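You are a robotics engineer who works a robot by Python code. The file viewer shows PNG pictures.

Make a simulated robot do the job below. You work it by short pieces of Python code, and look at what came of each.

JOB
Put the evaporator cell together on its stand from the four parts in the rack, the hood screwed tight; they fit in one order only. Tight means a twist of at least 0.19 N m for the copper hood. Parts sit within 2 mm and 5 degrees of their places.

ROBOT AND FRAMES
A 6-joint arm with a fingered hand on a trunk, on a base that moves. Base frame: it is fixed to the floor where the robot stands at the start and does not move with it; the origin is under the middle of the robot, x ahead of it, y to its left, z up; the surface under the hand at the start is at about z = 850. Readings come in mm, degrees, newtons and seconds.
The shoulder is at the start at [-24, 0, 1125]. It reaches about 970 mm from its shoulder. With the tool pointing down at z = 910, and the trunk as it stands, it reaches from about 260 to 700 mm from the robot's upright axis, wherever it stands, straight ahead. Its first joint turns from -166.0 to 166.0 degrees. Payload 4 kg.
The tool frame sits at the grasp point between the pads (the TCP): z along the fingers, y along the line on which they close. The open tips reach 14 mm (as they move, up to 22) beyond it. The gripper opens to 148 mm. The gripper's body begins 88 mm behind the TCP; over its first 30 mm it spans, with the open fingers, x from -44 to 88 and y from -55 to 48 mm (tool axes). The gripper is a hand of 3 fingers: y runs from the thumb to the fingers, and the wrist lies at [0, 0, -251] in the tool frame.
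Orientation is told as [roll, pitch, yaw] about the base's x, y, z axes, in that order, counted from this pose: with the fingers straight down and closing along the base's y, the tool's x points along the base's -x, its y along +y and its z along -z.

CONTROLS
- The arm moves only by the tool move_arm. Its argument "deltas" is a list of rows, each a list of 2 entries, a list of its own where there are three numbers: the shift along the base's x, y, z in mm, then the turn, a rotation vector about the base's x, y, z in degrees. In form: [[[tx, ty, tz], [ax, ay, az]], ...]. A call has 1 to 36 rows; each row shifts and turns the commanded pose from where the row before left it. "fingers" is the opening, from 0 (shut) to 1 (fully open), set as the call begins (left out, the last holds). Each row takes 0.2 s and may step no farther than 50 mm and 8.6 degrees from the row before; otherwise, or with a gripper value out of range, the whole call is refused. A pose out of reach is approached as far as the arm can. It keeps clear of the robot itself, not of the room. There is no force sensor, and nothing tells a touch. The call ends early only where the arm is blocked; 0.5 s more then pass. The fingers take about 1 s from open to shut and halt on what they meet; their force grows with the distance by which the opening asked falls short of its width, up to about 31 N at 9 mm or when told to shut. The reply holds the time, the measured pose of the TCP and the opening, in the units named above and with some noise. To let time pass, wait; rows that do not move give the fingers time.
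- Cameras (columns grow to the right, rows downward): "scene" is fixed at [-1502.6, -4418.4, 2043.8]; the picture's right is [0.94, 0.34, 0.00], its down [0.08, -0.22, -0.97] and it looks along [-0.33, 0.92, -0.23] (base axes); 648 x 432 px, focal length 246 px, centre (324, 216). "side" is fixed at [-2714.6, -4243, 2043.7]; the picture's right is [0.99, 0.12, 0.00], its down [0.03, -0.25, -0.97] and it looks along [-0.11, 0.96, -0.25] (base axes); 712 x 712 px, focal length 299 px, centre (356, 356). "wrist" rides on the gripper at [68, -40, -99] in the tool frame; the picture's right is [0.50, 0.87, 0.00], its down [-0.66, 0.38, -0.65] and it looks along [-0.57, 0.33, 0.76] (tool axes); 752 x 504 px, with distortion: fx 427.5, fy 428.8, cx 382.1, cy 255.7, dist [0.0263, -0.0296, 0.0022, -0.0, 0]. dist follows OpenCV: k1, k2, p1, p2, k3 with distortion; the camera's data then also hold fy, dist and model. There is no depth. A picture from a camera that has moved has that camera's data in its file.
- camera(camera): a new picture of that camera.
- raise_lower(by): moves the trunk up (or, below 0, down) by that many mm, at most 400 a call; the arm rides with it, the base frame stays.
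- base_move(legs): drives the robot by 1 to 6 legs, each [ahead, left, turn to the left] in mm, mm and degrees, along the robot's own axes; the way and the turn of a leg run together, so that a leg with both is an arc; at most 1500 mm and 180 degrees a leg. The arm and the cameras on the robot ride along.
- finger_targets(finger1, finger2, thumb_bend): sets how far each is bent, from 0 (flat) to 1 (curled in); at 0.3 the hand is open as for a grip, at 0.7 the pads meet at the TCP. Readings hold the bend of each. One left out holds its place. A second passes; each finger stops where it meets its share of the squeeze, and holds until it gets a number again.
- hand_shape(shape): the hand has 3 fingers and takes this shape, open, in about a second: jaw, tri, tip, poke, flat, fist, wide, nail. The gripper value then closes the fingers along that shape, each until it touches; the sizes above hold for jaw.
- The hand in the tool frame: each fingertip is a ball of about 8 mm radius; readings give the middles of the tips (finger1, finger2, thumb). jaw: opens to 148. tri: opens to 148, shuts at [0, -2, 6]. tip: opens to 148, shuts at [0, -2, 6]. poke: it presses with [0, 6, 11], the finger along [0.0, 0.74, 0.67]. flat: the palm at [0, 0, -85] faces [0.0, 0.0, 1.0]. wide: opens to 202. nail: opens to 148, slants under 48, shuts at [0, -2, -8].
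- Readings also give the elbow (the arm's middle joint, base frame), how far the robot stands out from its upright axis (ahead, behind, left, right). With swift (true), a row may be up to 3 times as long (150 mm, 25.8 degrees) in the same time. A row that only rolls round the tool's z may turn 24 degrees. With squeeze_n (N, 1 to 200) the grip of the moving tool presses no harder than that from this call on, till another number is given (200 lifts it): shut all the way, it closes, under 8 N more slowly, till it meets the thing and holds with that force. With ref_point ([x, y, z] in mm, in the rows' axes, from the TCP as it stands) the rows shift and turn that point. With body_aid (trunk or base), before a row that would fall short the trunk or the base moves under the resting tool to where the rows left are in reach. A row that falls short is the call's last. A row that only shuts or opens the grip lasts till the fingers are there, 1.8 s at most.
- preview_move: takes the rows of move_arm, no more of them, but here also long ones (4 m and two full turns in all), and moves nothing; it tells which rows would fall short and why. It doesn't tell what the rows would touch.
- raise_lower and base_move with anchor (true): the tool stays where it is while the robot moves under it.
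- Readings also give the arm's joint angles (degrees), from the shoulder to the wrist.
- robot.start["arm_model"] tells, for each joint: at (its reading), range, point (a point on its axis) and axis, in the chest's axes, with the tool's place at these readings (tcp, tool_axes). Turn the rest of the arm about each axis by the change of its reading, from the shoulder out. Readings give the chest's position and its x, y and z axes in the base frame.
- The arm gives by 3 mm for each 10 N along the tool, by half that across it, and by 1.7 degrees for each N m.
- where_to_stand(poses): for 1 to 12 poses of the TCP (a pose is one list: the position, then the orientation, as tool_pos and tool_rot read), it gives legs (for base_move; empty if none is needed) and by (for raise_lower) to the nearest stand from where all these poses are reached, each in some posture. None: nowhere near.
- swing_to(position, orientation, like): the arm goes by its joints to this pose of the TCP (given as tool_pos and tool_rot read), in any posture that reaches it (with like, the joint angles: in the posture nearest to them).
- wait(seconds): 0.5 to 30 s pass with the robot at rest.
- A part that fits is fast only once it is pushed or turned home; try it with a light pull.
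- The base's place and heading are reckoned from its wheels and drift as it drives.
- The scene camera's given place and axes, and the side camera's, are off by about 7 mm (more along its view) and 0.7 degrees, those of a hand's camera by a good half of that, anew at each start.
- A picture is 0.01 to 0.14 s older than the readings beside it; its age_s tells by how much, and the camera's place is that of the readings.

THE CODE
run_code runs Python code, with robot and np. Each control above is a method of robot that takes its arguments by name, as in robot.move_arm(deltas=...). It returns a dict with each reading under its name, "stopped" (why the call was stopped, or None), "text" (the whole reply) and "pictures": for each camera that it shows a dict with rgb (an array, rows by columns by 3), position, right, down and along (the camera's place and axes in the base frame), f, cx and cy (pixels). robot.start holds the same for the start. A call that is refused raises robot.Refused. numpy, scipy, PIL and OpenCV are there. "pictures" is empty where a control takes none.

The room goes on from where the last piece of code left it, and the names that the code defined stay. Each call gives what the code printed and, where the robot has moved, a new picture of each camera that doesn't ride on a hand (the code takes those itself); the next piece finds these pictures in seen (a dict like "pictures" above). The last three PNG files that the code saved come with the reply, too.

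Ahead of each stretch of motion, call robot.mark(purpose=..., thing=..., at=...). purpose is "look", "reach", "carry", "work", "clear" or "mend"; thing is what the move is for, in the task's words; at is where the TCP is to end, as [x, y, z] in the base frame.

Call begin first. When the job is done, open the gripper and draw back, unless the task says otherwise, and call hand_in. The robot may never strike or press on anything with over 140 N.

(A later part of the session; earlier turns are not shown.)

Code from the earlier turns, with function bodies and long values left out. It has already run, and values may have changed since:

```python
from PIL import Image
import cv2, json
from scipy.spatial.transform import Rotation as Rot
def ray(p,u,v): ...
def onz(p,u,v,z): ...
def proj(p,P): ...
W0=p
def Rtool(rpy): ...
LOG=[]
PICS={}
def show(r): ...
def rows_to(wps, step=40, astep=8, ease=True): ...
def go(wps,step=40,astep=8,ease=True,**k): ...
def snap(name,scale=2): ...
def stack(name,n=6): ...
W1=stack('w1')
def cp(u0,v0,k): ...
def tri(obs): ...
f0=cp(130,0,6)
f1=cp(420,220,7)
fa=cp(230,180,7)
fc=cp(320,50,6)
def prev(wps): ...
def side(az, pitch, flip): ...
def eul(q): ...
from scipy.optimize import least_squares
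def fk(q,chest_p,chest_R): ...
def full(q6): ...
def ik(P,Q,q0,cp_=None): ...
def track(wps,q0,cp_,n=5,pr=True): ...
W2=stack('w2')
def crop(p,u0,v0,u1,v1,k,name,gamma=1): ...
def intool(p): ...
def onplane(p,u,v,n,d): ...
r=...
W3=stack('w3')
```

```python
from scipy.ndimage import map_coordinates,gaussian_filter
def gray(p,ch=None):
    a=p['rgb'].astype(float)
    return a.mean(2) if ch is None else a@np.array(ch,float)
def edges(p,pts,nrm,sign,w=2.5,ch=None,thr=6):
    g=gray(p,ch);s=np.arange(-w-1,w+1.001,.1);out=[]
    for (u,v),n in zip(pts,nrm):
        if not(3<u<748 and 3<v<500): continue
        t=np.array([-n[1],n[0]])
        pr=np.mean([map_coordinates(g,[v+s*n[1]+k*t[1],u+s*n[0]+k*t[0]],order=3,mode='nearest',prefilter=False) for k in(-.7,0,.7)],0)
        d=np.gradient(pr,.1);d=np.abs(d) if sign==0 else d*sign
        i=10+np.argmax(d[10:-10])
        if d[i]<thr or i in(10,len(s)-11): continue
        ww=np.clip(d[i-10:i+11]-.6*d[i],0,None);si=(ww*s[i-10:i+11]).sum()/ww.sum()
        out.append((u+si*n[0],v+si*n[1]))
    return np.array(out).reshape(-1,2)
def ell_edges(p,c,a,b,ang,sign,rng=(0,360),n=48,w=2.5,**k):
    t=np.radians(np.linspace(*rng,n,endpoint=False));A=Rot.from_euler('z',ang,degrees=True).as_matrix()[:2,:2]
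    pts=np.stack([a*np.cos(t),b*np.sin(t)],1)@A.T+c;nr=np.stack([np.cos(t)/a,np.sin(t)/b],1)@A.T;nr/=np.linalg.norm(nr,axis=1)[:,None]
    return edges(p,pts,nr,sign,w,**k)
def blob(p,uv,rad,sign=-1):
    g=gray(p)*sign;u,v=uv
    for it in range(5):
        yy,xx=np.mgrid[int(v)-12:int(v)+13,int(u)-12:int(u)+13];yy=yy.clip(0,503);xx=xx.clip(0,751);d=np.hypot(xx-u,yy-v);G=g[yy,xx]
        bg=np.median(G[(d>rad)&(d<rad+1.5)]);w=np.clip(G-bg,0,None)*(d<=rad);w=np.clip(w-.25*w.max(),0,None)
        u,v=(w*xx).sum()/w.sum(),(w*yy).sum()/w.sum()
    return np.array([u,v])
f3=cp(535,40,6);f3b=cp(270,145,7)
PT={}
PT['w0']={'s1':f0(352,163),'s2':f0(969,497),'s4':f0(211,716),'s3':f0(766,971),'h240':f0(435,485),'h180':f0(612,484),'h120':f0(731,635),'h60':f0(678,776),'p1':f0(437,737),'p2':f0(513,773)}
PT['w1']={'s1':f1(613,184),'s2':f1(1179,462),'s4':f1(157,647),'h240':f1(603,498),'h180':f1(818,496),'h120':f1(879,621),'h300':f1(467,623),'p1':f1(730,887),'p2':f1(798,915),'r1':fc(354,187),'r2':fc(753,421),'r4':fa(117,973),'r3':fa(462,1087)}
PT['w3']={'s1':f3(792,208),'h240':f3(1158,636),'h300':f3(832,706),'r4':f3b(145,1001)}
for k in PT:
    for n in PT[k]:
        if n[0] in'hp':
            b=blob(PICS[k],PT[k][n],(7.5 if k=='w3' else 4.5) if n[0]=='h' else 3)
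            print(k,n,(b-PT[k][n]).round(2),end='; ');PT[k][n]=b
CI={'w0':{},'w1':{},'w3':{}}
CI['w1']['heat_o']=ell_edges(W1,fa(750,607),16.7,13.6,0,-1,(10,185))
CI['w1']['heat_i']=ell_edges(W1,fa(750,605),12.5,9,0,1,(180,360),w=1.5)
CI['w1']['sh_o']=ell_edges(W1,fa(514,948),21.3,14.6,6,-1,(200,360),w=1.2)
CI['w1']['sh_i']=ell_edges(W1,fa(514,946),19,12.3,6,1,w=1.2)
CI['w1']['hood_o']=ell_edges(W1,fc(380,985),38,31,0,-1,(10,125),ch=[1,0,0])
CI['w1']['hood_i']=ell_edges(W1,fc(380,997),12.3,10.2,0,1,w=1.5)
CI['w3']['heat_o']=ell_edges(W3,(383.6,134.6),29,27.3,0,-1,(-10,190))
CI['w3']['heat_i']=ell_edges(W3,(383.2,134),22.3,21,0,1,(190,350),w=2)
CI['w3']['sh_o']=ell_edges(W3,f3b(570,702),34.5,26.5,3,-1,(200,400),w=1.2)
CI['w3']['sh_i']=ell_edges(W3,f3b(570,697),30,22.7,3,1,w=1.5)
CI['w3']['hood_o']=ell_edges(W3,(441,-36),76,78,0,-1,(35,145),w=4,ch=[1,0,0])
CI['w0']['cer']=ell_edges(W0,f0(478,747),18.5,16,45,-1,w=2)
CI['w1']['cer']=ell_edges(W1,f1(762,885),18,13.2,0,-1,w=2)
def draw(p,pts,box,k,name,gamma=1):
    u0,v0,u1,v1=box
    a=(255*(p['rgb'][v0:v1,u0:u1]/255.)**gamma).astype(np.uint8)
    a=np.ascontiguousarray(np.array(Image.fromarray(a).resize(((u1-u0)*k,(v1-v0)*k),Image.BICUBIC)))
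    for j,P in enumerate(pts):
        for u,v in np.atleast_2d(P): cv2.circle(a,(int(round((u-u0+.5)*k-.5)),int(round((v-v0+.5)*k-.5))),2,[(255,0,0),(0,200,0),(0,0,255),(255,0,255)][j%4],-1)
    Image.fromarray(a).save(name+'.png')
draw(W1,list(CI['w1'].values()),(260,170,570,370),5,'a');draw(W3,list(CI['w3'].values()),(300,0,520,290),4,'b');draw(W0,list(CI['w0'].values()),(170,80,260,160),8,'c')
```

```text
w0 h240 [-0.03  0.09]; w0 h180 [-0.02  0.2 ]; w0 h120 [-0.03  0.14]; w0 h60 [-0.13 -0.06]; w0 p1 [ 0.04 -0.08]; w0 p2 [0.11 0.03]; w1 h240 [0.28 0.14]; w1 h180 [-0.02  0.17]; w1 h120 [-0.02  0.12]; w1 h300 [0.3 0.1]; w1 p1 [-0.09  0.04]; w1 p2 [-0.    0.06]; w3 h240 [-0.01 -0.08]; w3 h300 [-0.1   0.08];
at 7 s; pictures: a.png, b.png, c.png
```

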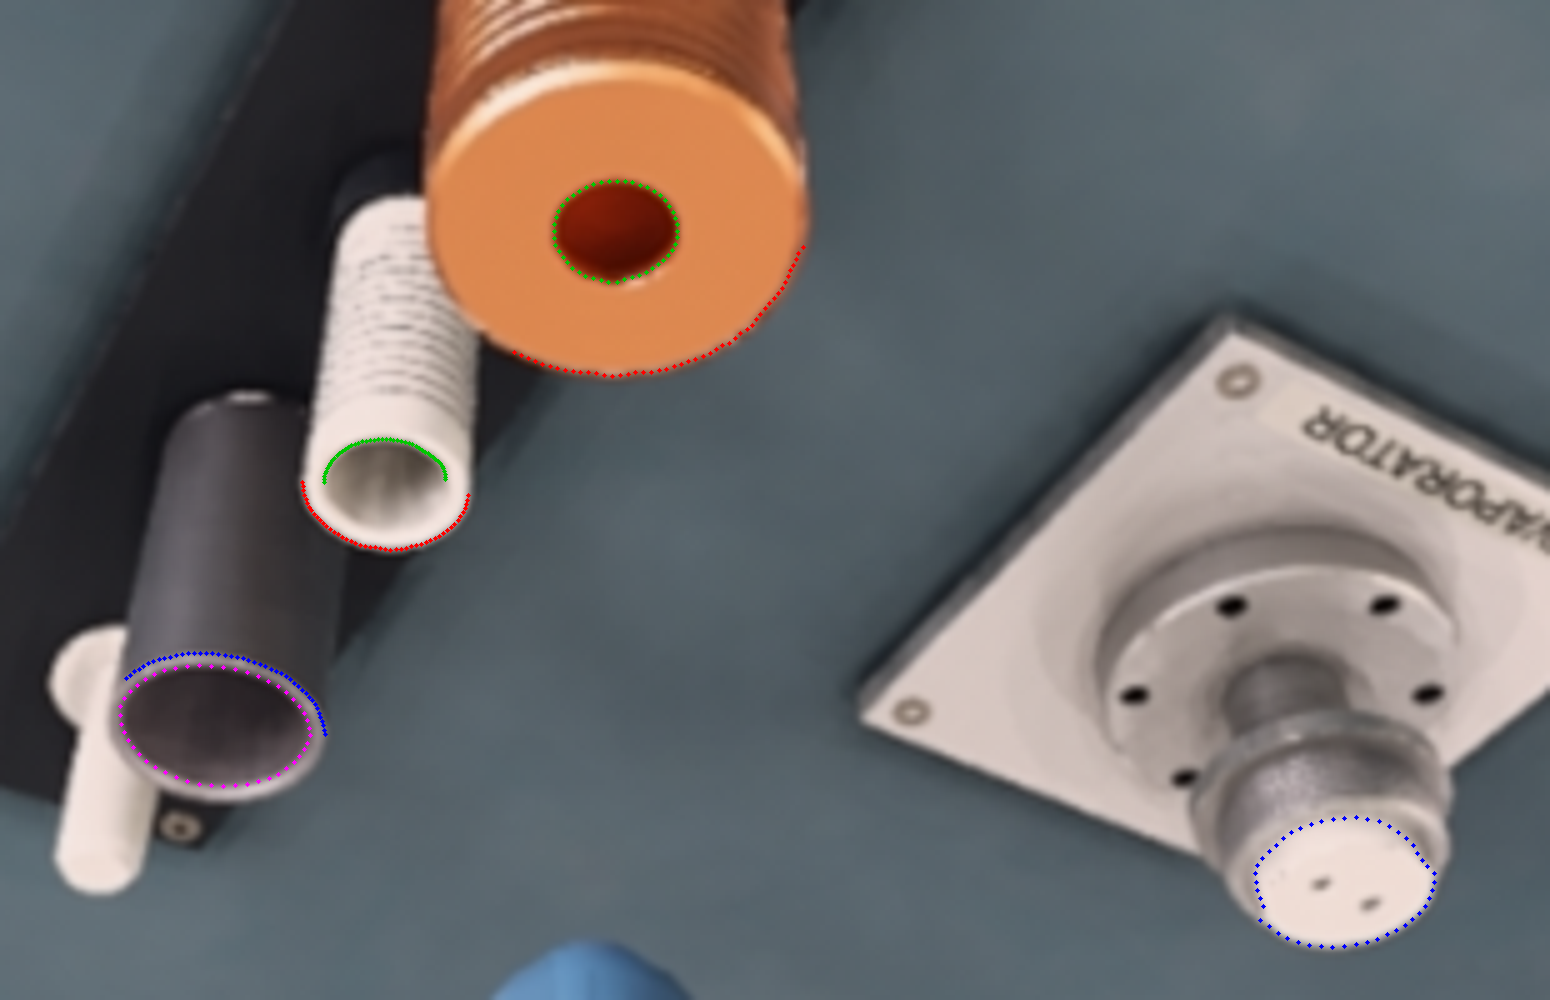

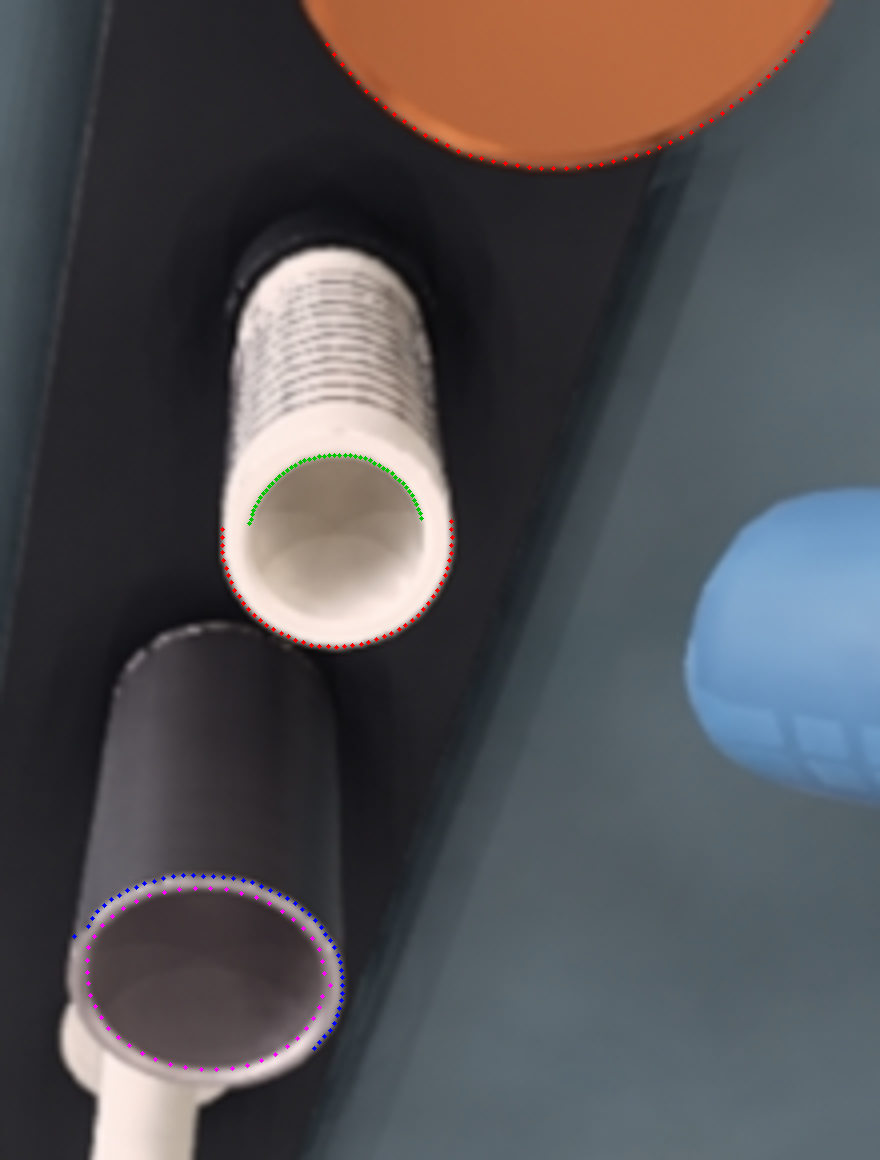

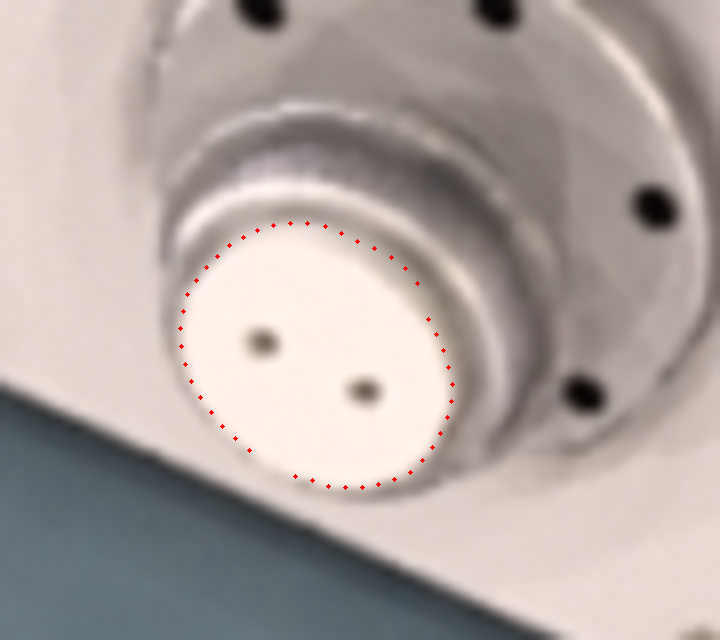

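```python
MC=np.array([68,-40,-99.])
a_=np.radians(40.86);rad_=np.array([np.cos(np.pi/6),-np.sin(np.pi/6),0])
al=-rad_*np.sin(a_)+np.array([0,0,1])*np.cos(a_);ri=np.array([.5,np.cos(np.pi/6),0]);MR=np.stack([ri,np.cross(al,ri),al],1)
print(MR.T.round(4))
def camR(p):
    U,_,Vt=np.linalg.svd(np.stack([p['right'],p['down'],p['along']],1));return U@Vt
KK=np.array([[W0['f'],0,W0['cx']],[0,W0['fy'],W0['cy']],[0,0,1]]);DD=np.array(W0['dist'],float)
def und(uv): return cv2.undistortPoints(np.array(uv,float).reshape(-1,1,2),KK,DD)[:,0]
def rv(x): return Rot.from_rotvec(np.radians(x)).as_matrix()
# finger marks (tool frame): joint discs of finger1 and thumb, centre line of finger2
FD={'w0':[blob(W0,(1375/2,208/2),11),],}
def disc(p,uv,a,b):
    e=ell_edges(p,uv,a,b,0,1,w=4);return np.array(cv2.fitEllipse(e.astype(np.float32))[0])
def disc2(p,uv):
    m=(gray(p)<70).astype(np.uint8);n,l=cv2.connectedComponents(m);k=l[int(uv[1]),int(uv[0])];yy,xx=np.nonzero(l==k);return np.array([xx.mean(),yy.mean()]),len(xx)
for n,a,b in(('w0',(687,104),(54,108)),('w1',(687,104),(54,108)),('w3',(563,148),(208,172))): print(n,disc2(PICS[n],a),disc2(PICS[n],b))
def f2line(p,vs,u0=378):
    out=[]
    for v in vs:
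        g=p['rgb'][v-1:v+2].astype(float).mean(0);g=g[:,2]-g[:,0]*.0
        d=np.abs(np.gradient(gaussian_filter(p['rgb'][v-1:v+2].astype(float).mean(0),(.7,0)),axis=0)).sum(1)
        def pk(a,b):
            i=a+np.argmax(d[a:b]);return i+(d[i-1]-d[i+1])/(2*(d[i-1]-2*d[i]+d[i+1]))
        l,r_=pk(u0-36,u0-16),pk(u0+16,u0+36);out.append(((l+r_)/2,v,r_-l))
    return np.array(out)
print(f2line(W1,[385,392,430,440,490]).round(1));print(f2line(W3,[325,335,345,400,410,430,440]).round(1))
```

```text
[[ 0.5     0.866   0.    ]
 [-0.655   0.3782 -0.6542]
 [-0.5666  0.3271  0.7563]]
w0 (array([686.48387097, 103.97533207]), 527) (array([ 53.58018018, 108.4036036 ]), 555)
w1 (array([686.62969925, 104.        ]), 532) (array([ 53.3745583 , 108.35159011]), 566)
w3 (array([562.52162162, 147.58918919]), 370) (array([207.62716049, 172.59753086]), 405)
[[377.9 385.   47.5]
 [377.7 392.   48.4]
 [377.8 430.   46.2]
 [377.6 440.   48.5]
 [382.6 490.   51. ]]
[[376.1 325.   54.2]
 [376.2 335.   54.5]
 [376.3 345.   54.9]
 [376.8 400.   50.9]
 [377.  410.   51.9]
 [377.  430.   53.4]
 [377.1 440.   53.9]]
at 7 s; pictures: none, as the robot has not moved
```

```python
PAR=dict(mrx=0,mry=0,mrz=0,mtx=0,mty=0,mtz=0,sx=575,sy=-83,syaw=0,sa=52,sz=855,hr=29.3,hz=867.5,pa=6,pz=916.5,pyaw=0,
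 rx=594.5,ry=-283,ryaw=0,ra=142.5,rb=28,rz=856,
 heat_x=562,heat_y=-283,heat_z=925,heat_o=11.3,heat_i=8.5,sh_x=626,sh_y=-283,sh_z=925,sh_o=17,sh_i=15,hood_x=495,hood_y=-283,hood_z=943,hood_o=23,hood_i=7,
 dr=74,dz=-13,dh=10)
def spt(P,n):
    c,s=np.cos(np.radians(P['syaw'])),np.sin(np.radians(P['syaw']))
    if n[0]=='s':
        a,b={'s1':(-1,-1),'s2':(-1,1),'s3':(1,1),'s4':(1,-1)}[n];x,y,z=a*P['sa'],b*P['sa'],P['sz']
    elif n[0]=='h':
        t=np.radians(float(n[1:]));x,y,z=P['hr']*np.cos(t),P['hr']*np.sin(t),P['hz']
    elif n[0]=='p':
        t=np.radians(P['pyaw']+(270 if n=='p1' else 90));x,y,z=P['pa']*np.cos(t),P['pa']*np.sin(t),P['pz']
    elif n[0]=='r':
        a,b={'r1':(-1,-1),'r2':(-1,1),'r3':(1,1),'r4':(1,-1)}[n];c,s=np.cos(np.radians(P['ryaw'])),np.sin(np.radians(P['ryaw']))
        x,y=a*P['ra'],b*P['rb'];return np.array([P['rx']+c*x-s*y,P['ry']+s*x+c*y,P['rz']])
    return np.array([P['sx']+c*x-s*y,P['sy']+s*x+c*y,z])
def mount(P): return rv([P['mrx'],P['mry'],P['mrz']]),np.array([P['mtx'],P['mty'],P['mtz']])
def campose(P,k):
    p=PICS[k];Rc=camR(p);dR,dt=mount(P)
    e=[P.get(k+'_%d'%i,0) for i in range(6)]
    return rv(e[3:])@Rc@dR,p['position']+Rc@dt+np.array(e[:3])
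def toolcam(P):
    dR,dt=mount(P);return MR@dR,MC+MR@dt
def pn(Rc,o,X):
    c=(np.atleast_2d(X)-o)@Rc;return c[:,:2]/c[:,2:]
def circ_res(Rc,o,xy,C,rad,axis=np.array([0,0,1.])):
    d=np.c_[xy,np.ones(len(xy))]@Rc.T;t=((C-o)@axis)/(d@axis);X=o+d*t[:,None]-C
    n=np.linalg.norm(X,axis=1);Y=C+X/n[:,None]*rad;tg=np.cross(axis,X/n[:,None])
    a=pn(Rc,o,Y);b=pn(Rc,o,Y+tg*.1)-a;b/=np.linalg.norm(b,axis=1)[:,None]
    return ((xy-a)[:,0]*b[:,1]-(xy-a)[:,1]*b[:,0])*428
F2=und([(377.9,385),(377.7,392),(377.8,430),(377.6,440),(376.2,335),(376.8,400),(377,430)])
F2d=[183,175,140,135,150,133,120]
FDo=und([(686.55,104.0),(53.5,108.4)])
CIU={}
EXTRA=[]
def resid(P,parts=False):
    out={}
    for k in PT:
        Rc,o=campose(P,k);ns=list(PT[k])
        if ns: out[k+'pt']=((pn(Rc,o,np.array([spt(P,n) for n in ns]))-und([PT[k][n] for n in ns]))*428/.25).ravel()
        for n,e in CI.get(k,{}).items():
            if n=='cer' or len(e)==0: continue
            b=n.split('_')[0];xy=und(e)
            C=np.array([P[b+'_x'],P[b+'_y'],P[b+'_z']-(1.0 if n=='hood_o' else 0)]) if b+'_x' in P else np.array([P['sx'],P['sy'],P[b+'_z']])
            out[k+n]=circ_res(Rc,o,xy,C,P[n])/.25/np.sqrt(len(e)/5)
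        out[k+'prior']=np.array([P.get(k+'_%d'%i,0) for i in range(6)])/np.array([.45]*3+[.08]*3)
    Rt,ot=toolcam(P)
    d=np.c_[F2,np.ones(len(F2))]@Rt.T
    out['f2']=((ot+d*np.array(F2d)[:,None])@ri)/.6
    u1=np.array([np.cos(np.pi/6),.5,0]);n1=np.array([.5,-np.cos(np.pi/6),0])
    X=np.array([u1*P['dr']+n1*P['dh']+[0,0,P['dz']],np.array([0,-1,0])*P['dr']+np.array([1,0,0])*P['dh']+[0,0,P['dz']]])
    out['fd']=((pn(Rt,ot,X)-FDo)*428/2).ravel()
    out['mp']=np.array([P['mrx']/.35,P['mry']/.35,P['mrz']/.35,P['mtx']/2.5,P['mty']/2.5,P['mtz']/2.5])
    for f in EXTRA: out.update(f(P))
    return out if parts else np.concatenate(list(out.values()))
def solve(pr=True):
    for k in PT:
        for i in range(6): PAR.setdefault(k+'_%d'%i,0)
    ks=list(PAR);x0=np.array([PAR[k] for k in ks],float)
    s=least_squares(lambda x:np.r_[resid(dict(zip(ks,x))),(x-x0)/200],x0,loss='soft_l1',f_scale=2,x_scale='jac')
    PAR.update(zip(ks,s.x));sd=np.sqrt(np.diag(np.linalg.inv(s.jac.T@s.jac)))
    if pr:
        print(' '.join('%s=%.2f(%.2f)'%(k,v,e) for k,v,e in zip(ks,s.x,sd) if not(k[:-2] in PT)))
        for k in PT: print(k,np.round([PAR[k+'_%d'%i] for i in range(6)],2))
        print({k:round(float(np.sqrt(np.mean(v**2))),2) for k,v in resid(PAR,True).items()})
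solve()
print(toolcam(PAR)[1])
```

```text
mrx=0.28(0.14) mry=-0.22(0.16) mrz=0.58(0.16) mtx=3.39(0.54) mty=-2.78(2.91) mtz=-2.24(2.77) sx=565.21(2.74) sy=-85.30(1.66) syaw=-0.18(0.22) sa=51.39(0.21) sz=859.27(3.51) hr=28.82(0.15) hz=872.04(3.49) pa=5.94(0.14) pz=920.31(3.40) pyaw=-0.45(1.40) rx=591.25(3.73) ry=-281.90(1.70) ryaw=-0.38(0.20) ra=145.49(1.64) rb=28.73(0.36) rz=851.34(4.86) heat_x=565.58(2.90) heat_y=-279.55(1.49) heat_z=915.71(3.62) heat_o=12.70(0.13) heat_i=9.70(0.12) sh_x=631.49(3.39) sh_y=-280.71(1.58) sh_z=914.07(3.83) sh_o=18.20(0.21) sh_i=15.90(0.18) hood_x=497.09(2.71) hood_y=-277.57(1.45) hood_z=930.25(3.50) hood_o=24.98(0.19) hood_i=8.12(0.09) dr=81.14(6.49) dz=-10.79(14.43) dh=8.68(10.47)
w0 [-0.03 -0.94 -0.03 -0.14  0.04  0.06]
w1 [-2.47 -0.15  4.05  0.03  0.01  0.06]
w3 [ 3.8   1.75 -2.54  0.09 -0.05 -0.41]
{'w0pt': 0.93, 'w0prior': 1.16, 'w1pt': 0.76, 'w1heat_o': 0.31, 'w1heat_i': 0.31, 'w1sh_o': 0.43, 'w1sh_i': 0.38, 'w1hood_o': 0.35, 'w1hood_i': 0.24, 'w1prior': 4.32, 'w3pt': 85.8, 'w3heat_o': 0.21, 'w3heat_i': 0.21, 'w3sh_o': 0.56, 'w3sh_i': 0.63, 'w3hood_o': 0.21, 'w3prior': 4.92, 'f2': 0.43, 'fd': 0.54, 'mp': 1.13}
[ 72.78784784 -38.84526264 -98.87952231]
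at 7 s; pictures: none, as the robot has not moved
```

```python
PT['w3']['h180']=PT['w3'].pop('h240');PT['w3']['h240']=PT['w3'].pop('h300')
solve()
print(toolcam(PAR)[1])
```

```text
mrx=0.04(0.11) mry=0.10(0.12) mrz=0.37(0.11) mtx=2.33(0.41) mty=-0.66(2.19) mtz=-0.57(2.27) sx=572.27(2.10) sy=-81.00(1.06) syaw=-0.10(0.15) sa=52.00(0.13) sz=855.22(2.69) hr=29.31(0.10) hz=867.87(2.68) pa=6.01(0.13) pz=916.44(2.65) pyaw=-0.45(1.33) rx=591.61(2.50) ry=-281.35(0.99) ryaw=-0.11(0.14) ra=142.11(1.05) rb=27.99(0.26) rz=856.70(3.44) heat_x=562.07(1.94) heat_y=-280.89(0.85) heat_z=924.06(2.70) heat_o=12.25(0.09) heat_i=9.38(0.09) sh_x=627.44(2.18) sh_y=-280.92(0.86) sh_z=920.62(2.79) sh_o=17.79(0.13) sh_i=15.51(0.11) hood_x=495.81(1.84) hood_y=-279.97(0.88) hood_z=939.05(2.65) hood_o=23.90(0.13) hood_i=7.72(0.08) dr=71.73(6.92) dz=-28.45(15.61) dh=18.50(11.36)
w0 [-0.02 -0.11  0.13 -0.04  0.02  0.04]
w1 [ 0.1   0.03  0.25  0.01 -0.04 -0.08]
w3 [-0.08  0.08 -0.4   0.04  0.01  0.02]
{'w0pt': 0.42, 'w0prior': 0.34, 'w1pt': 0.37, 'w1heat_o': 0.21, 'w1heat_i': 0.24, 'w1sh_o': 0.18, 'w1sh_i': 0.43, 'w1hood_o': 0.34, 'w1hood_i': 0.25, 'w1prior': 0.51, 'w3pt': 0.25, 'w3heat_o': 0.17, 'w3heat_i': 0.2, 'w3sh_o': 0.55, 'w3sh_i': 0.61, 'w3hood_o': 0.22, 'w3prior': 0.44, 'f2': 0.28, 'fd': 0.08, 'mp': 0.61}
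[ 69.91682076 -38.42189563 -98.99444474]
at 7 s; pictures: none, as the robot has not moved
```

```python
robot.mark(purpose='reach',thing='heater (white wound tube)',at=[562,-281,920])
r=go([([562,-281,955],[0,0,-20]),([562,-280.8,920],None)],step=15,fingers=0.27)
W4=stack('w4')
Image.fromarray(W4['rgb']).resize((1504,1008),Image.LANCZOS).save('a.png')
crop(W4,310,100,460,300,6,'b')
```

```text
t 8.6 pos [561.8, -281.6, 921.3] rot [0.3, -0.3, -19.8] w 40.9 stop None | cmd [ 562.  -280.8  920. ] [  0.   0. -20.]
   tips [[24.5, 13.4, 6.4], [-24.3, 12.2, 4.9], [-0.5, -28.2, 6.6]] q [26.1, 48.6, 0.0, 63.6, 4.2, 60.9, -98.2] base [4.5, 1.5, -0.1]
pos sd [0. 0. 0.] dir sd [0. 0. 0.]
[ 485.3 -296.1 1019.9] taken
at 9 s; pictures: scene, side, a.png, b.png
```

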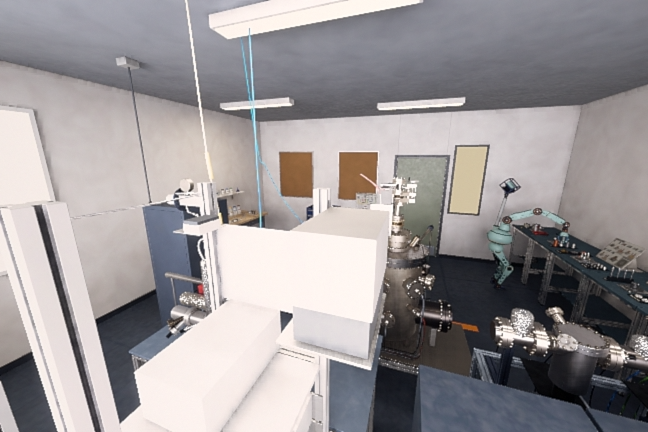

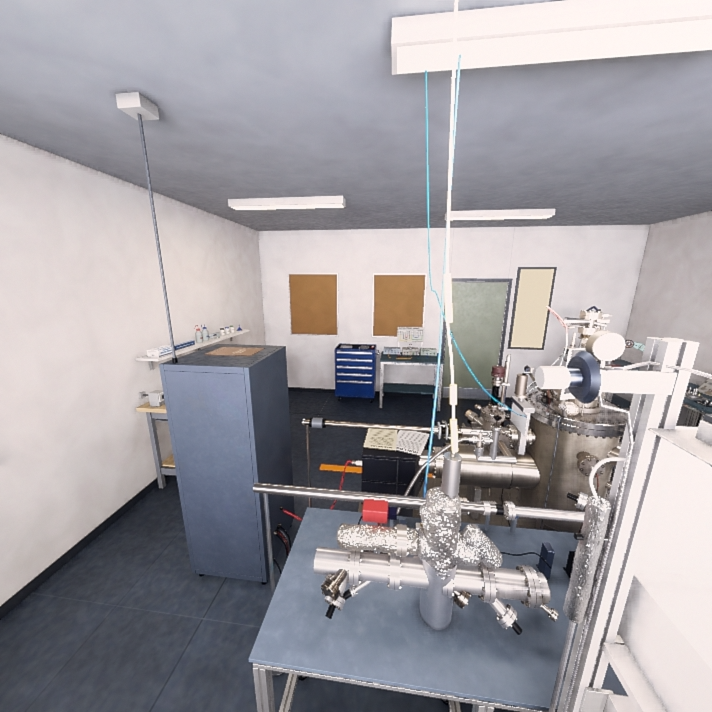

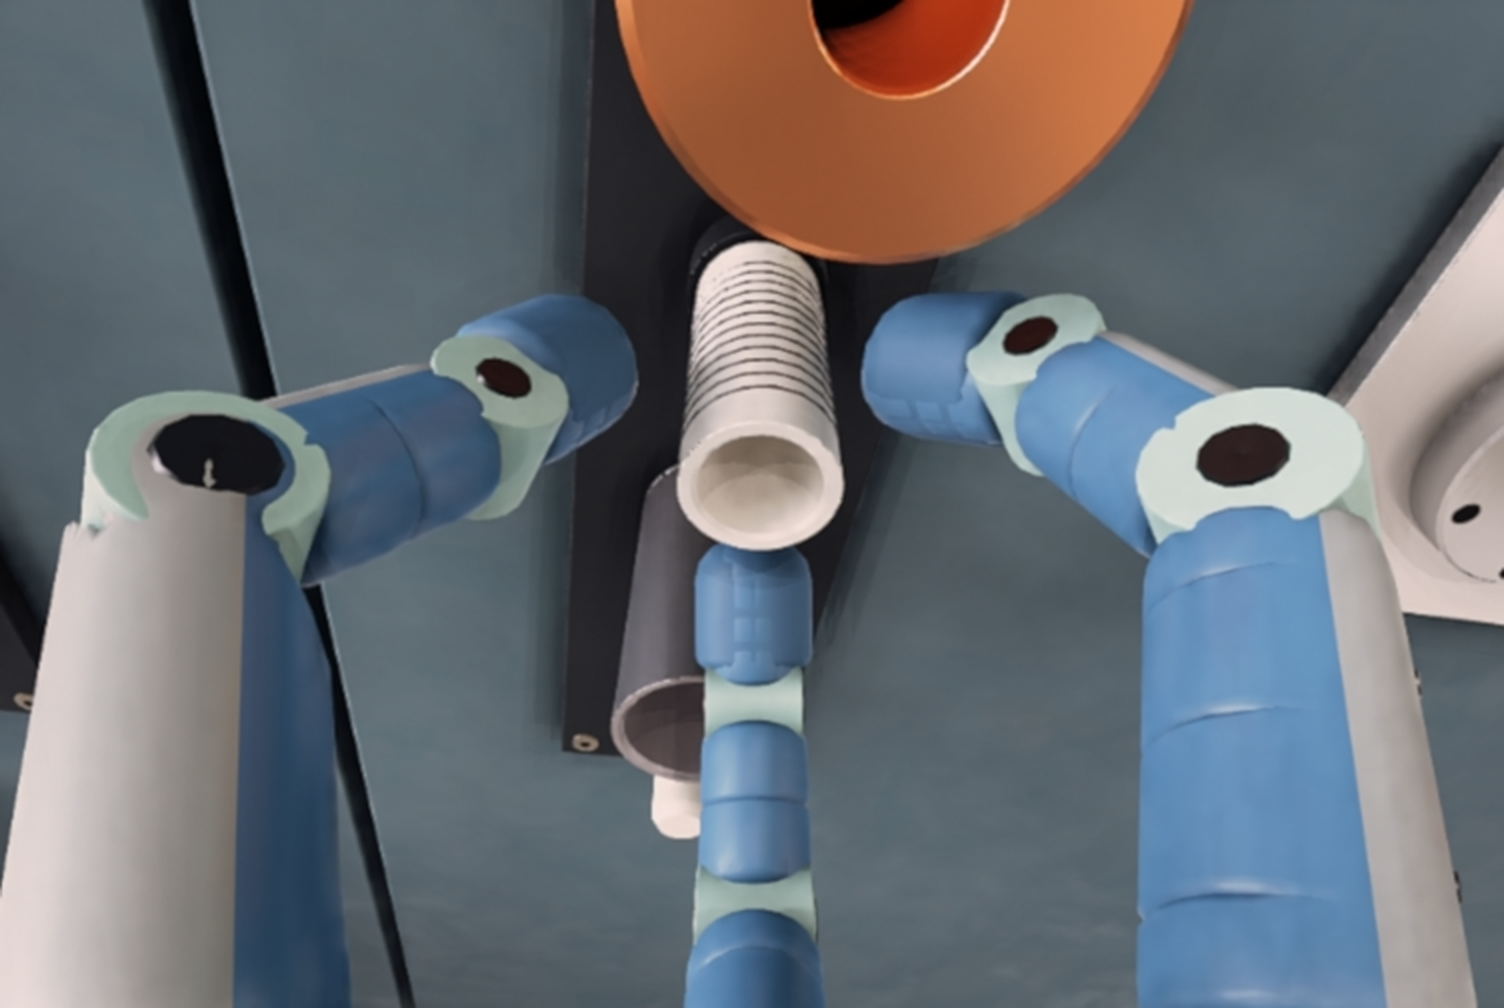

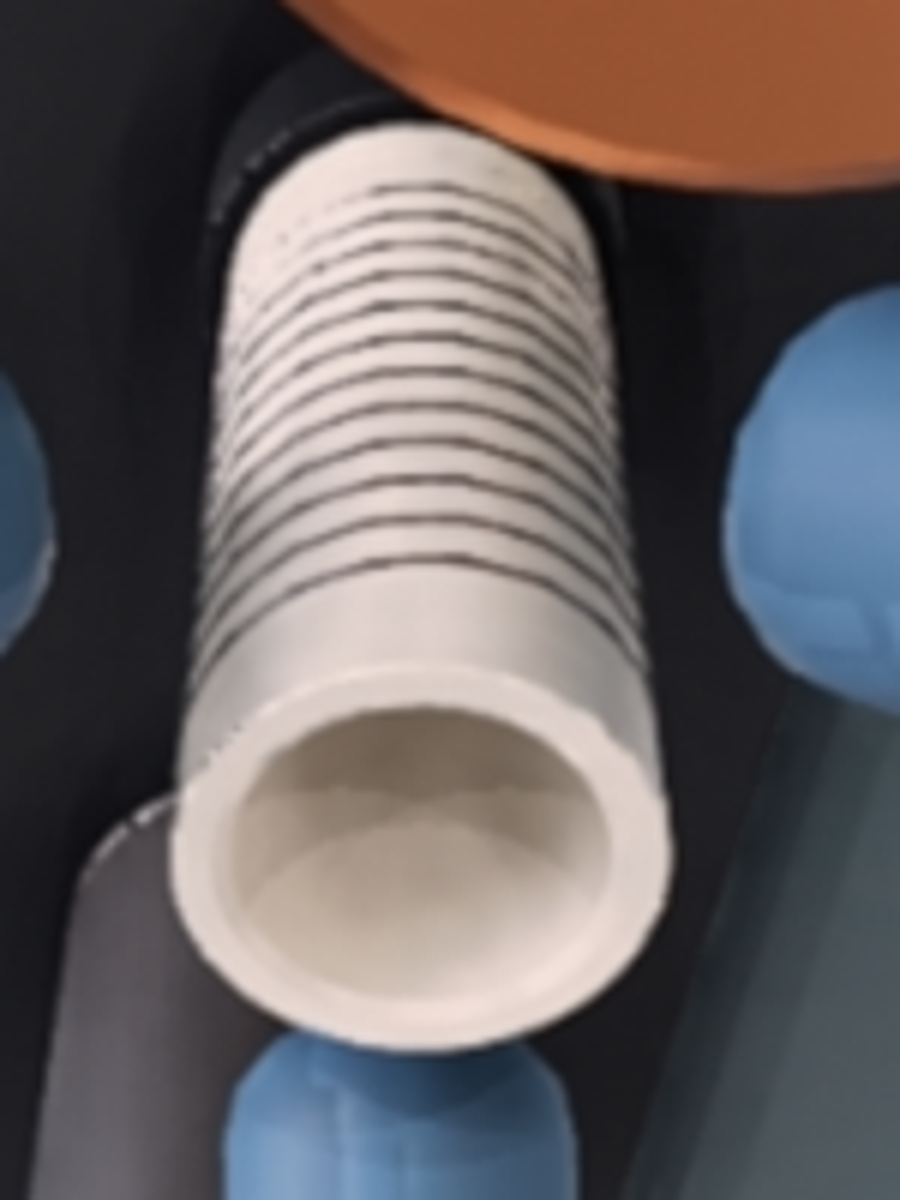

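```python
def projm(Rc,o,X):
    c=(np.atleast_2d(X)-o)@Rc
    return cv2.projectPoints(c.astype(float),np.zeros(3),np.zeros(3),KK,DD)[0][:,0]
def circ3(C,rad,rng=(0,360),n=48,axis=None,ref=None):
    t=np.radians(np.linspace(*rng,n))
    e1,e2=(np.array([1.,0,0]),np.array([0,1.,0])) if axis is None else (np.cross(np.cross(axis,ref),axis),np.cross(axis,ref))
    e1=e1/np.linalg.norm(e1);e2=e2/np.linalg.norm(e2)
    return np.array(C)+rad*(np.cos(t)[:,None]*e1+np.sin(t)[:,None]*e2)
def cedges(k,C,rad,sign,rng=(0,360),n=48,w=2.5,**kw):
    # rng in degrees about the circle, 0 = the side away from the camera; sign: brightness step going outward
    Rc,o=campose(PAR,k);C=np.array(C,float);a0=np.degrees(np.arctan2(C[1]-o[1],C[0]-o[0]))
    rg=(a0+rng[0],a0+rng[1]);A=projm(Rc,o,circ3(C,rad,rg,n));B=projm(Rc,o,circ3(C,rad,(rg[0]+.5,rg[1]+.5),n));O=projm(Rc,o,circ3(C,rad+.1,rg,n))-A
    t=B-A;nr=np.c_[t[:,1],-t[:,0]];nr/=np.linalg.norm(nr,axis=1)[:,None];nr*=np.sign((nr*O).sum(1))[:,None]
    return edges(PICS[k],A,nr,sign,w,**kw)
def Cof(b): return np.array([PAR[b+'_x'],PAR[b+'_y'],PAR[b+'_z']])
PT['w4']={'r4':(292.3,370.8),'h240':blob(W4,(732.5,256),8.5)};CI['w4']={}
print(projm(*campose(PAR,'w4'),[spt(PAR,n) for n in('r4','h240','h300')]))
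CI['w4']['heat_o']=cedges('w4',Cof('heat'),12.25,-1,(-85,85),w=4)
CI['w4']['heat_i']=cedges('w4',Cof('heat'),9.4,1,(110,250),w=4)
CI['w4']['hood_o']=cedges('w4',Cof('hood')-[0,0,1],23.9,-1,(-80,80),w=7,ch=[1,0,0])
CI['w4']['hood_i']=cedges('w4',Cof('hood'),7.7,1,(-80,0),w=6,ch=[0,1,0])
draw(W4,list(CI['w4'].values()),(290,0,610,290),4,'a')
del CI['w4']['hood_i']
solve()
Rc,o=campose(PAR,'w4');Rt,ot=toolcam(PAR)
print('heater top in tool',Rt@(Rc.T@(Cof('heat')-o))+ot,'TCP by camera',o-Rc@Rt.T@ot)
f4=cp(310,100,6)
def zon(k,uv,C,rad):
    Rc,o=campose(PAR,k);d=Rc@np.r_[und([uv])[0],1];a=d[:2]@d[:2];b=2*d[:2]@(o[:2]-C[:2]);c=(o[:2]-C[:2])@(o[:2]-C[:2])-rad**2
    t=(-b-np.sqrt(b*b-4*a*c))/2/a;return (o+d*t).round(2)
print('foot',zon('w4',f4(410,122),Cof('heat'),12.2),'riser top r14.2',zon('w4',f4(395,96),Cof('heat'),14.2),'riser bottom',zon('w4',f4(345,48),Cof('heat'),14.2))
f2a=cp(330,30,9)
print('foot',zon('w3',f2a(478,283),Cof('heat'),12.2),zon('w1',fa(780,203),Cof('heat'),12.2),zon('w1',fa(775,130),Cof('heat'),14.2))
```

```text
[[291.02657694 371.49757841]
 [777.66915951 205.29059943]
 [731.61597359 255.6933536 ]]
mrx=0.04(0.11) mry=0.24(0.12) mrz=0.25(0.11) mtx=1.85(0.43) mty=2.16(2.37) mtz=1.72(2.41) sx=577.48(2.19) sy=-78.03(1.11) syaw=0.03(0.16) sa=52.39(0.15) sz=852.24(3.02) hr=29.55(0.11) hz=865.08(3.00) pa=6.05(0.13) pz=913.97(2.95) pyaw=-0.51(1.37) rx=606.63(3.00) ry=-276.55(1.13) ryaw=-0.17(0.16) ra=149.04(1.36) rb=29.43(0.31) rz=840.88(4.14) heat_x=566.25(2.01) heat_y=-279.47(0.87) heat_z=922.87(2.97) heat_o=12.37(0.09) heat_i=9.57(0.08) sh_x=633.01(2.30) sh_y=-279.29(0.88) sh_z=918.32(3.08) sh_o=17.99(0.14) sh_i=15.69(0.12) hood_x=499.20(1.90) hood_y=-279.20(0.90) hood_z=938.76(2.92) hood_o=24.16(0.13) hood_i=7.70(0.09) dr=64.24(7.76) dz=-41.13(17.53) dh=24.36(12.78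)
w0 [0.   0.29 0.23 0.03 0.01 0.06]
w1 [ 0.44 -0.05 -0.23 -0.07 -0.01 -0.28]
w3 [-1.17  0.6  -2.63  0.08 -0.55 -0.07]
w4 [ 0.33 -1.21  2.73 -0.03  0.98  0.89]
{'w0pt': 0.47, 'w0prior': 0.48, 'w1pt': 0.38, 'w1heat_o': 0.24, 'w1heat_i': 0.28, 'w1sh_o': 0.15, 'w1sh_i': 0.51, 'w1hood_o': 0.39, 'w1hood_i': 0.44, 'w1prior': 1.54, 'w3pt': 3.4, 'w3heat_o': 0.49, 'w3heat_i': 0.49, 'w3sh_o': 0.51, 'w3sh_i': 0.57, 'w3hood_o': 0.26, 'w3prior': 3.93, 'w4pt': 106.18, 'w4heat_o': 0.51, 'w4heat_i': 0.39, 'w4hood_o': 1.63, 'w4prior': 7.29, 'f2': 0.27, 'fd': 0.4, 'mp': 0.68}
heater top in tool [-3.60705455  3.13056872 -0.07384686] TCP by camera [ 561.82454483 -281.26261528  922.84045391]
foot [ 554.3  -281.89  860.78] riser top r14.2 [ 552.55 -283.21  861.34] riser bottom [ 553.86 -286.41  851.5 ]
foot [ 554.53 -282.84  865.83] [ 555.76 -285.69  864.35] [ 554.75 -287.8   851.69]
at 9 s; pictures: a.png
```

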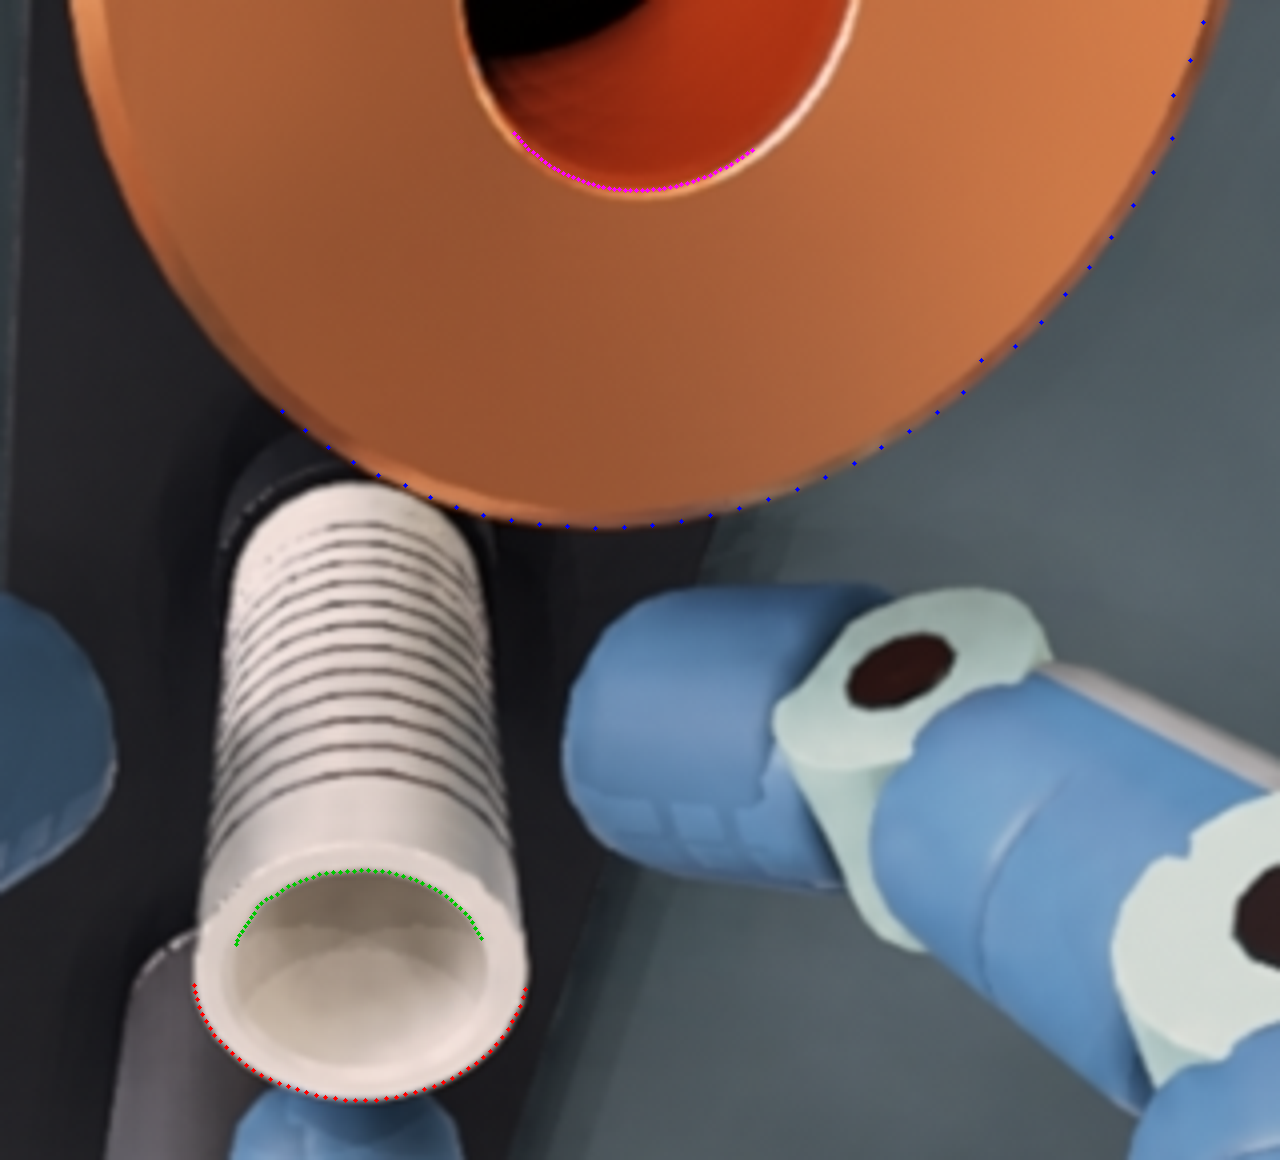

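```python
PT['w4']['h300']=PT['w4'].pop('h240');del CI['w4']['hood_o']
solve()
Rc,o=campose(PAR,'w4');Rt,ot=toolcam(PAR)
print('heater top in tool',Rt@(Rc.T@(Cof('heat')-o))+ot,'TCP by camera',o-Rc@Rt.T@ot)
print('foot',zon('w4',f4(410,122),Cof('heat'),12.2),'riser top r14.2',zon('w4',f4(395,96),Cof('heat'),14.2),'riser bottom',zon('w4',f4(345,48),Cof('heat'),14.2))
print('foot',zon('w3',f2a(478,283),Cof('heat'),12.2),zon('w1',fa(780,203),Cof('heat'),12.2),zon('w1',fa(775,130),Cof('heat'),14.2))
tips=np.array(W4['r']['fingertips'])
T=[]
for t in tips:
    v=t-ot;v/=np.linalg.norm(v);T.append(projm(Rt,ot,circ3(t,9,n=60,axis=v,ref=np.array([0,0,1.]))))
draw(W4,T+[projm(Rt,ot,tips)],(230,120,530,360),4,'a')
```

```text
mrx=0.06(0.10) mry=0.11(0.11) mrz=0.35(0.10) mtx=2.27(0.40) mty=0.06(2.05) mtz=0.02(2.17) sx=573.09(1.89) sy=-80.56(0.86) syaw=-0.10(0.14) sa=52.01(0.12) sz=855.19(2.61) hr=29.34(0.09) hz=867.87(2.60) pa=6.01(0.12) pz=916.42(2.58) pyaw=-0.44(1.33) rx=593.70(1.93) ry=-280.49(0.70) ryaw=-0.15(0.13) ra=142.89(0.68) rb=28.18(0.18) rz=854.77(2.89) heat_x=563.08(1.68) heat_y=-280.36(0.65) heat_z=923.79(2.60) heat_o=12.26(0.08) heat_i=9.44(0.07) sh_x=628.65(1.86) sh_y=-280.37(0.65) sh_z=920.17(2.67) sh_o=17.83(0.12) sh_i=15.54(0.10) hood_x=496.68(1.61) hood_y=-279.50(0.70) hood_z=938.90(2.57) hood_o=23.93(0.12) hood_i=7.72(0.08) dr=70.41(6.83) dz=-30.39(15.45) dh=19.08(11.23)
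w0 [-0.02 -0.09  0.14 -0.03  0.02  0.03]
w1 [ 0.13  0.05  0.27  0.03 -0.02 -0.12]
w3 [-0.11  0.34 -0.48  0.05  0.    0.02]
w4 [-0.   -0.29  0.03 -0.04  0.02  0.04]
{'w0pt': 0.42, 'w0prior': 0.27, 'w1pt': 0.36, 'w1heat_o': 0.17, 'w1heat_i': 0.25, 'w1sh_o': 0.17, 'w1sh_i': 0.44, 'w1hood_o': 0.33, 'w1hood_i': 0.26, 'w1prior': 0.69, 'w3pt': 0.31, 'w3heat_o': 0.16, 'w3heat_i': 0.24, 'w3sh_o': 0.55, 'w3sh_i': 0.61, 'w3hood_o': 0.21, 'w3prior': 0.6, 'w4pt': 0.22, 'w4heat_o': 0.27, 'w4heat_i': 0.3, 'w4prior': 0.4, 'f2': 0.28, 'fd': 0.13, 'mp': 0.57}
heater top in tool [ 0.61831673  0.95375331 -2.40718918] TCP by camera [ 563.35029084 -281.46161307  921.38550941]
foot [ 551.13 -282.85  866.01] riser top r14.2 [ 549.38 -284.09  866.67] riser bottom [ 550.63 -287.19  857.53]
foot [ 551.31 -283.56  864.93] [ 552.49 -286.42  865.55] [ 551.46 -288.52  852.97]
at 9 s; pictures: a.png
```

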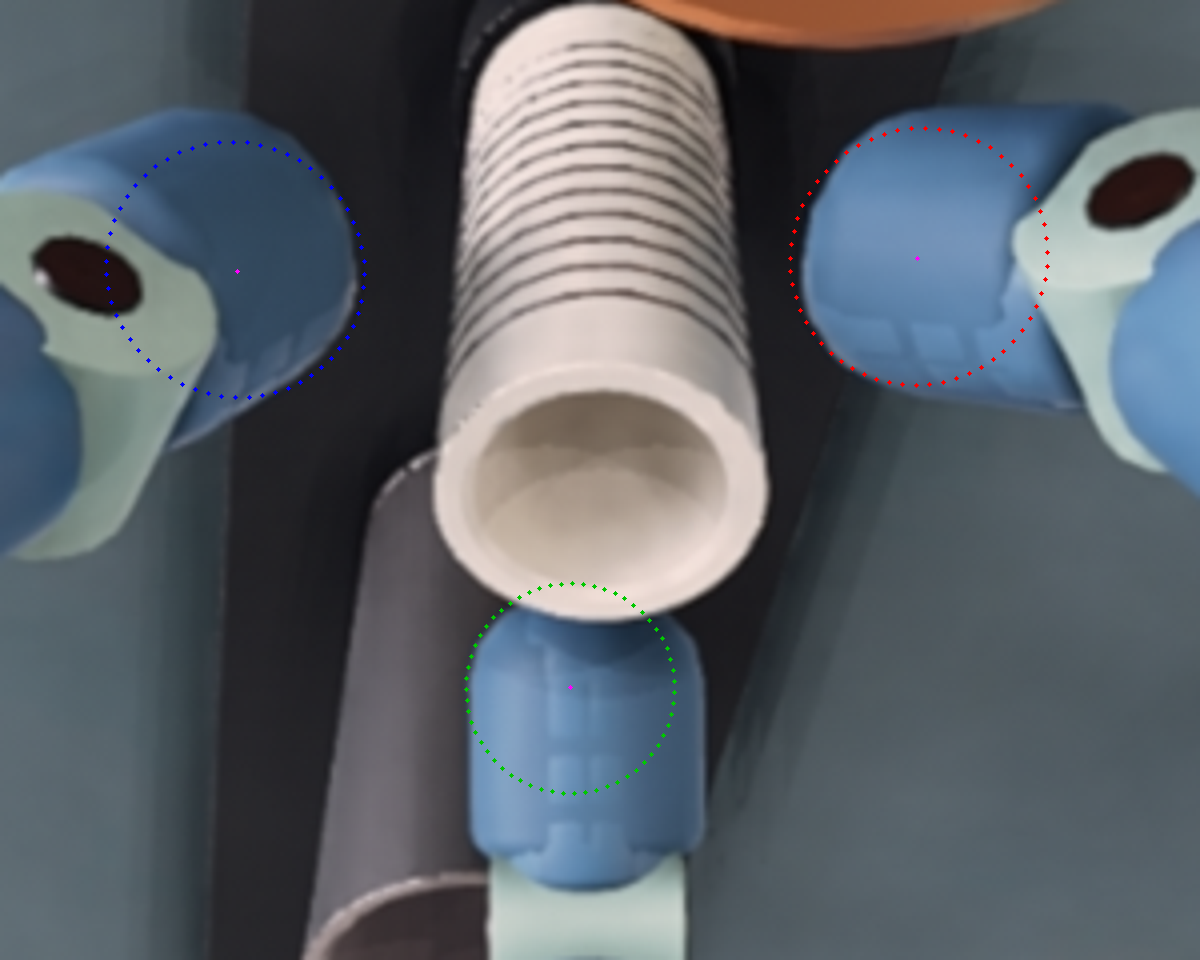

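```python
r=go([([561.8,-279.9,919.5],None)],fingers=0.0,squeeze_n=15)
r=robot.wait(seconds=0.6);LOG.append(r);show(r);print(r['text'])
W5=stack('w5')
Image.fromarray(W5['rgb']).resize((1504,1008),Image.LANCZOS).save('a.png')
```

```text
t 9.2 pos [562.1, -279.5, 919.6] rot [0.2, 0.0, -19.7] w 27.7 stop None | cmd [ 561.8 -279.9  919.5] [  0.   0. -20.]
   tips [[19.5, 11.6, 6.0], [-19.3, 10.2, 5.3], [0.3, -21.0, 6.0]] q [26.0, 48.7, 0.0, 63.7, 4.1, 60.8, -98.0] base [4.5, 1.5, -0.1]
t 9.8 pos [562.1, -279.5, 919.7] rot [0.2, 0.1, -19.7] w 20.3 stop None | cmd [ 561.8 -279.9  919.5] [  0.   0. -20.]
   tips [[16.4, 10.2, 6.5], [-14.9, 8.8, 4.9], [0.4, -17.7, 6.1]] q [26.0, 48.7, 0.0, 63.7, 4.0, 60.9, -98.0] base [4.5, 1.5, -0.1]
time: 9.8
tool_pos: [562.1, -279.5, 919.7]
tool_rot: [0.2, 0.1, -19.7]
grip_width: 20.3
shape: jaw
bend: [0.64, 0.65, 0.65]
fingertips: [[16.4, 10.2, 6.5], [-14.9, 8.8, 4.9], [0.4, -17.7, 6.1]]
joint angles: [26.0, 48.7, 0.0, 63.7, 4.0, 60.9, -98.0]
elbow: [276.9, -134.5, 1306.4]
trunk travel left (down, up): [-275.0, 42.0]
robot x, y, heading: [4.5, 1.5, -0.1]
stands out: [623.0, 278.0, 360.0, 342.0]
chest position: [-54.0, -0.7, 1130.4]
chest axes: [[0.9912, 0.0, -0.1323], [0.0, 1.0, 0.0], [0.1323, 0.0, 0.9912]]
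pos sd [0. 0. 0.] dir sd [0. 0. 0.]
[ 486.  -294.5 1017.9] taken
at 10 s; pictures: scene, side, a.png
```

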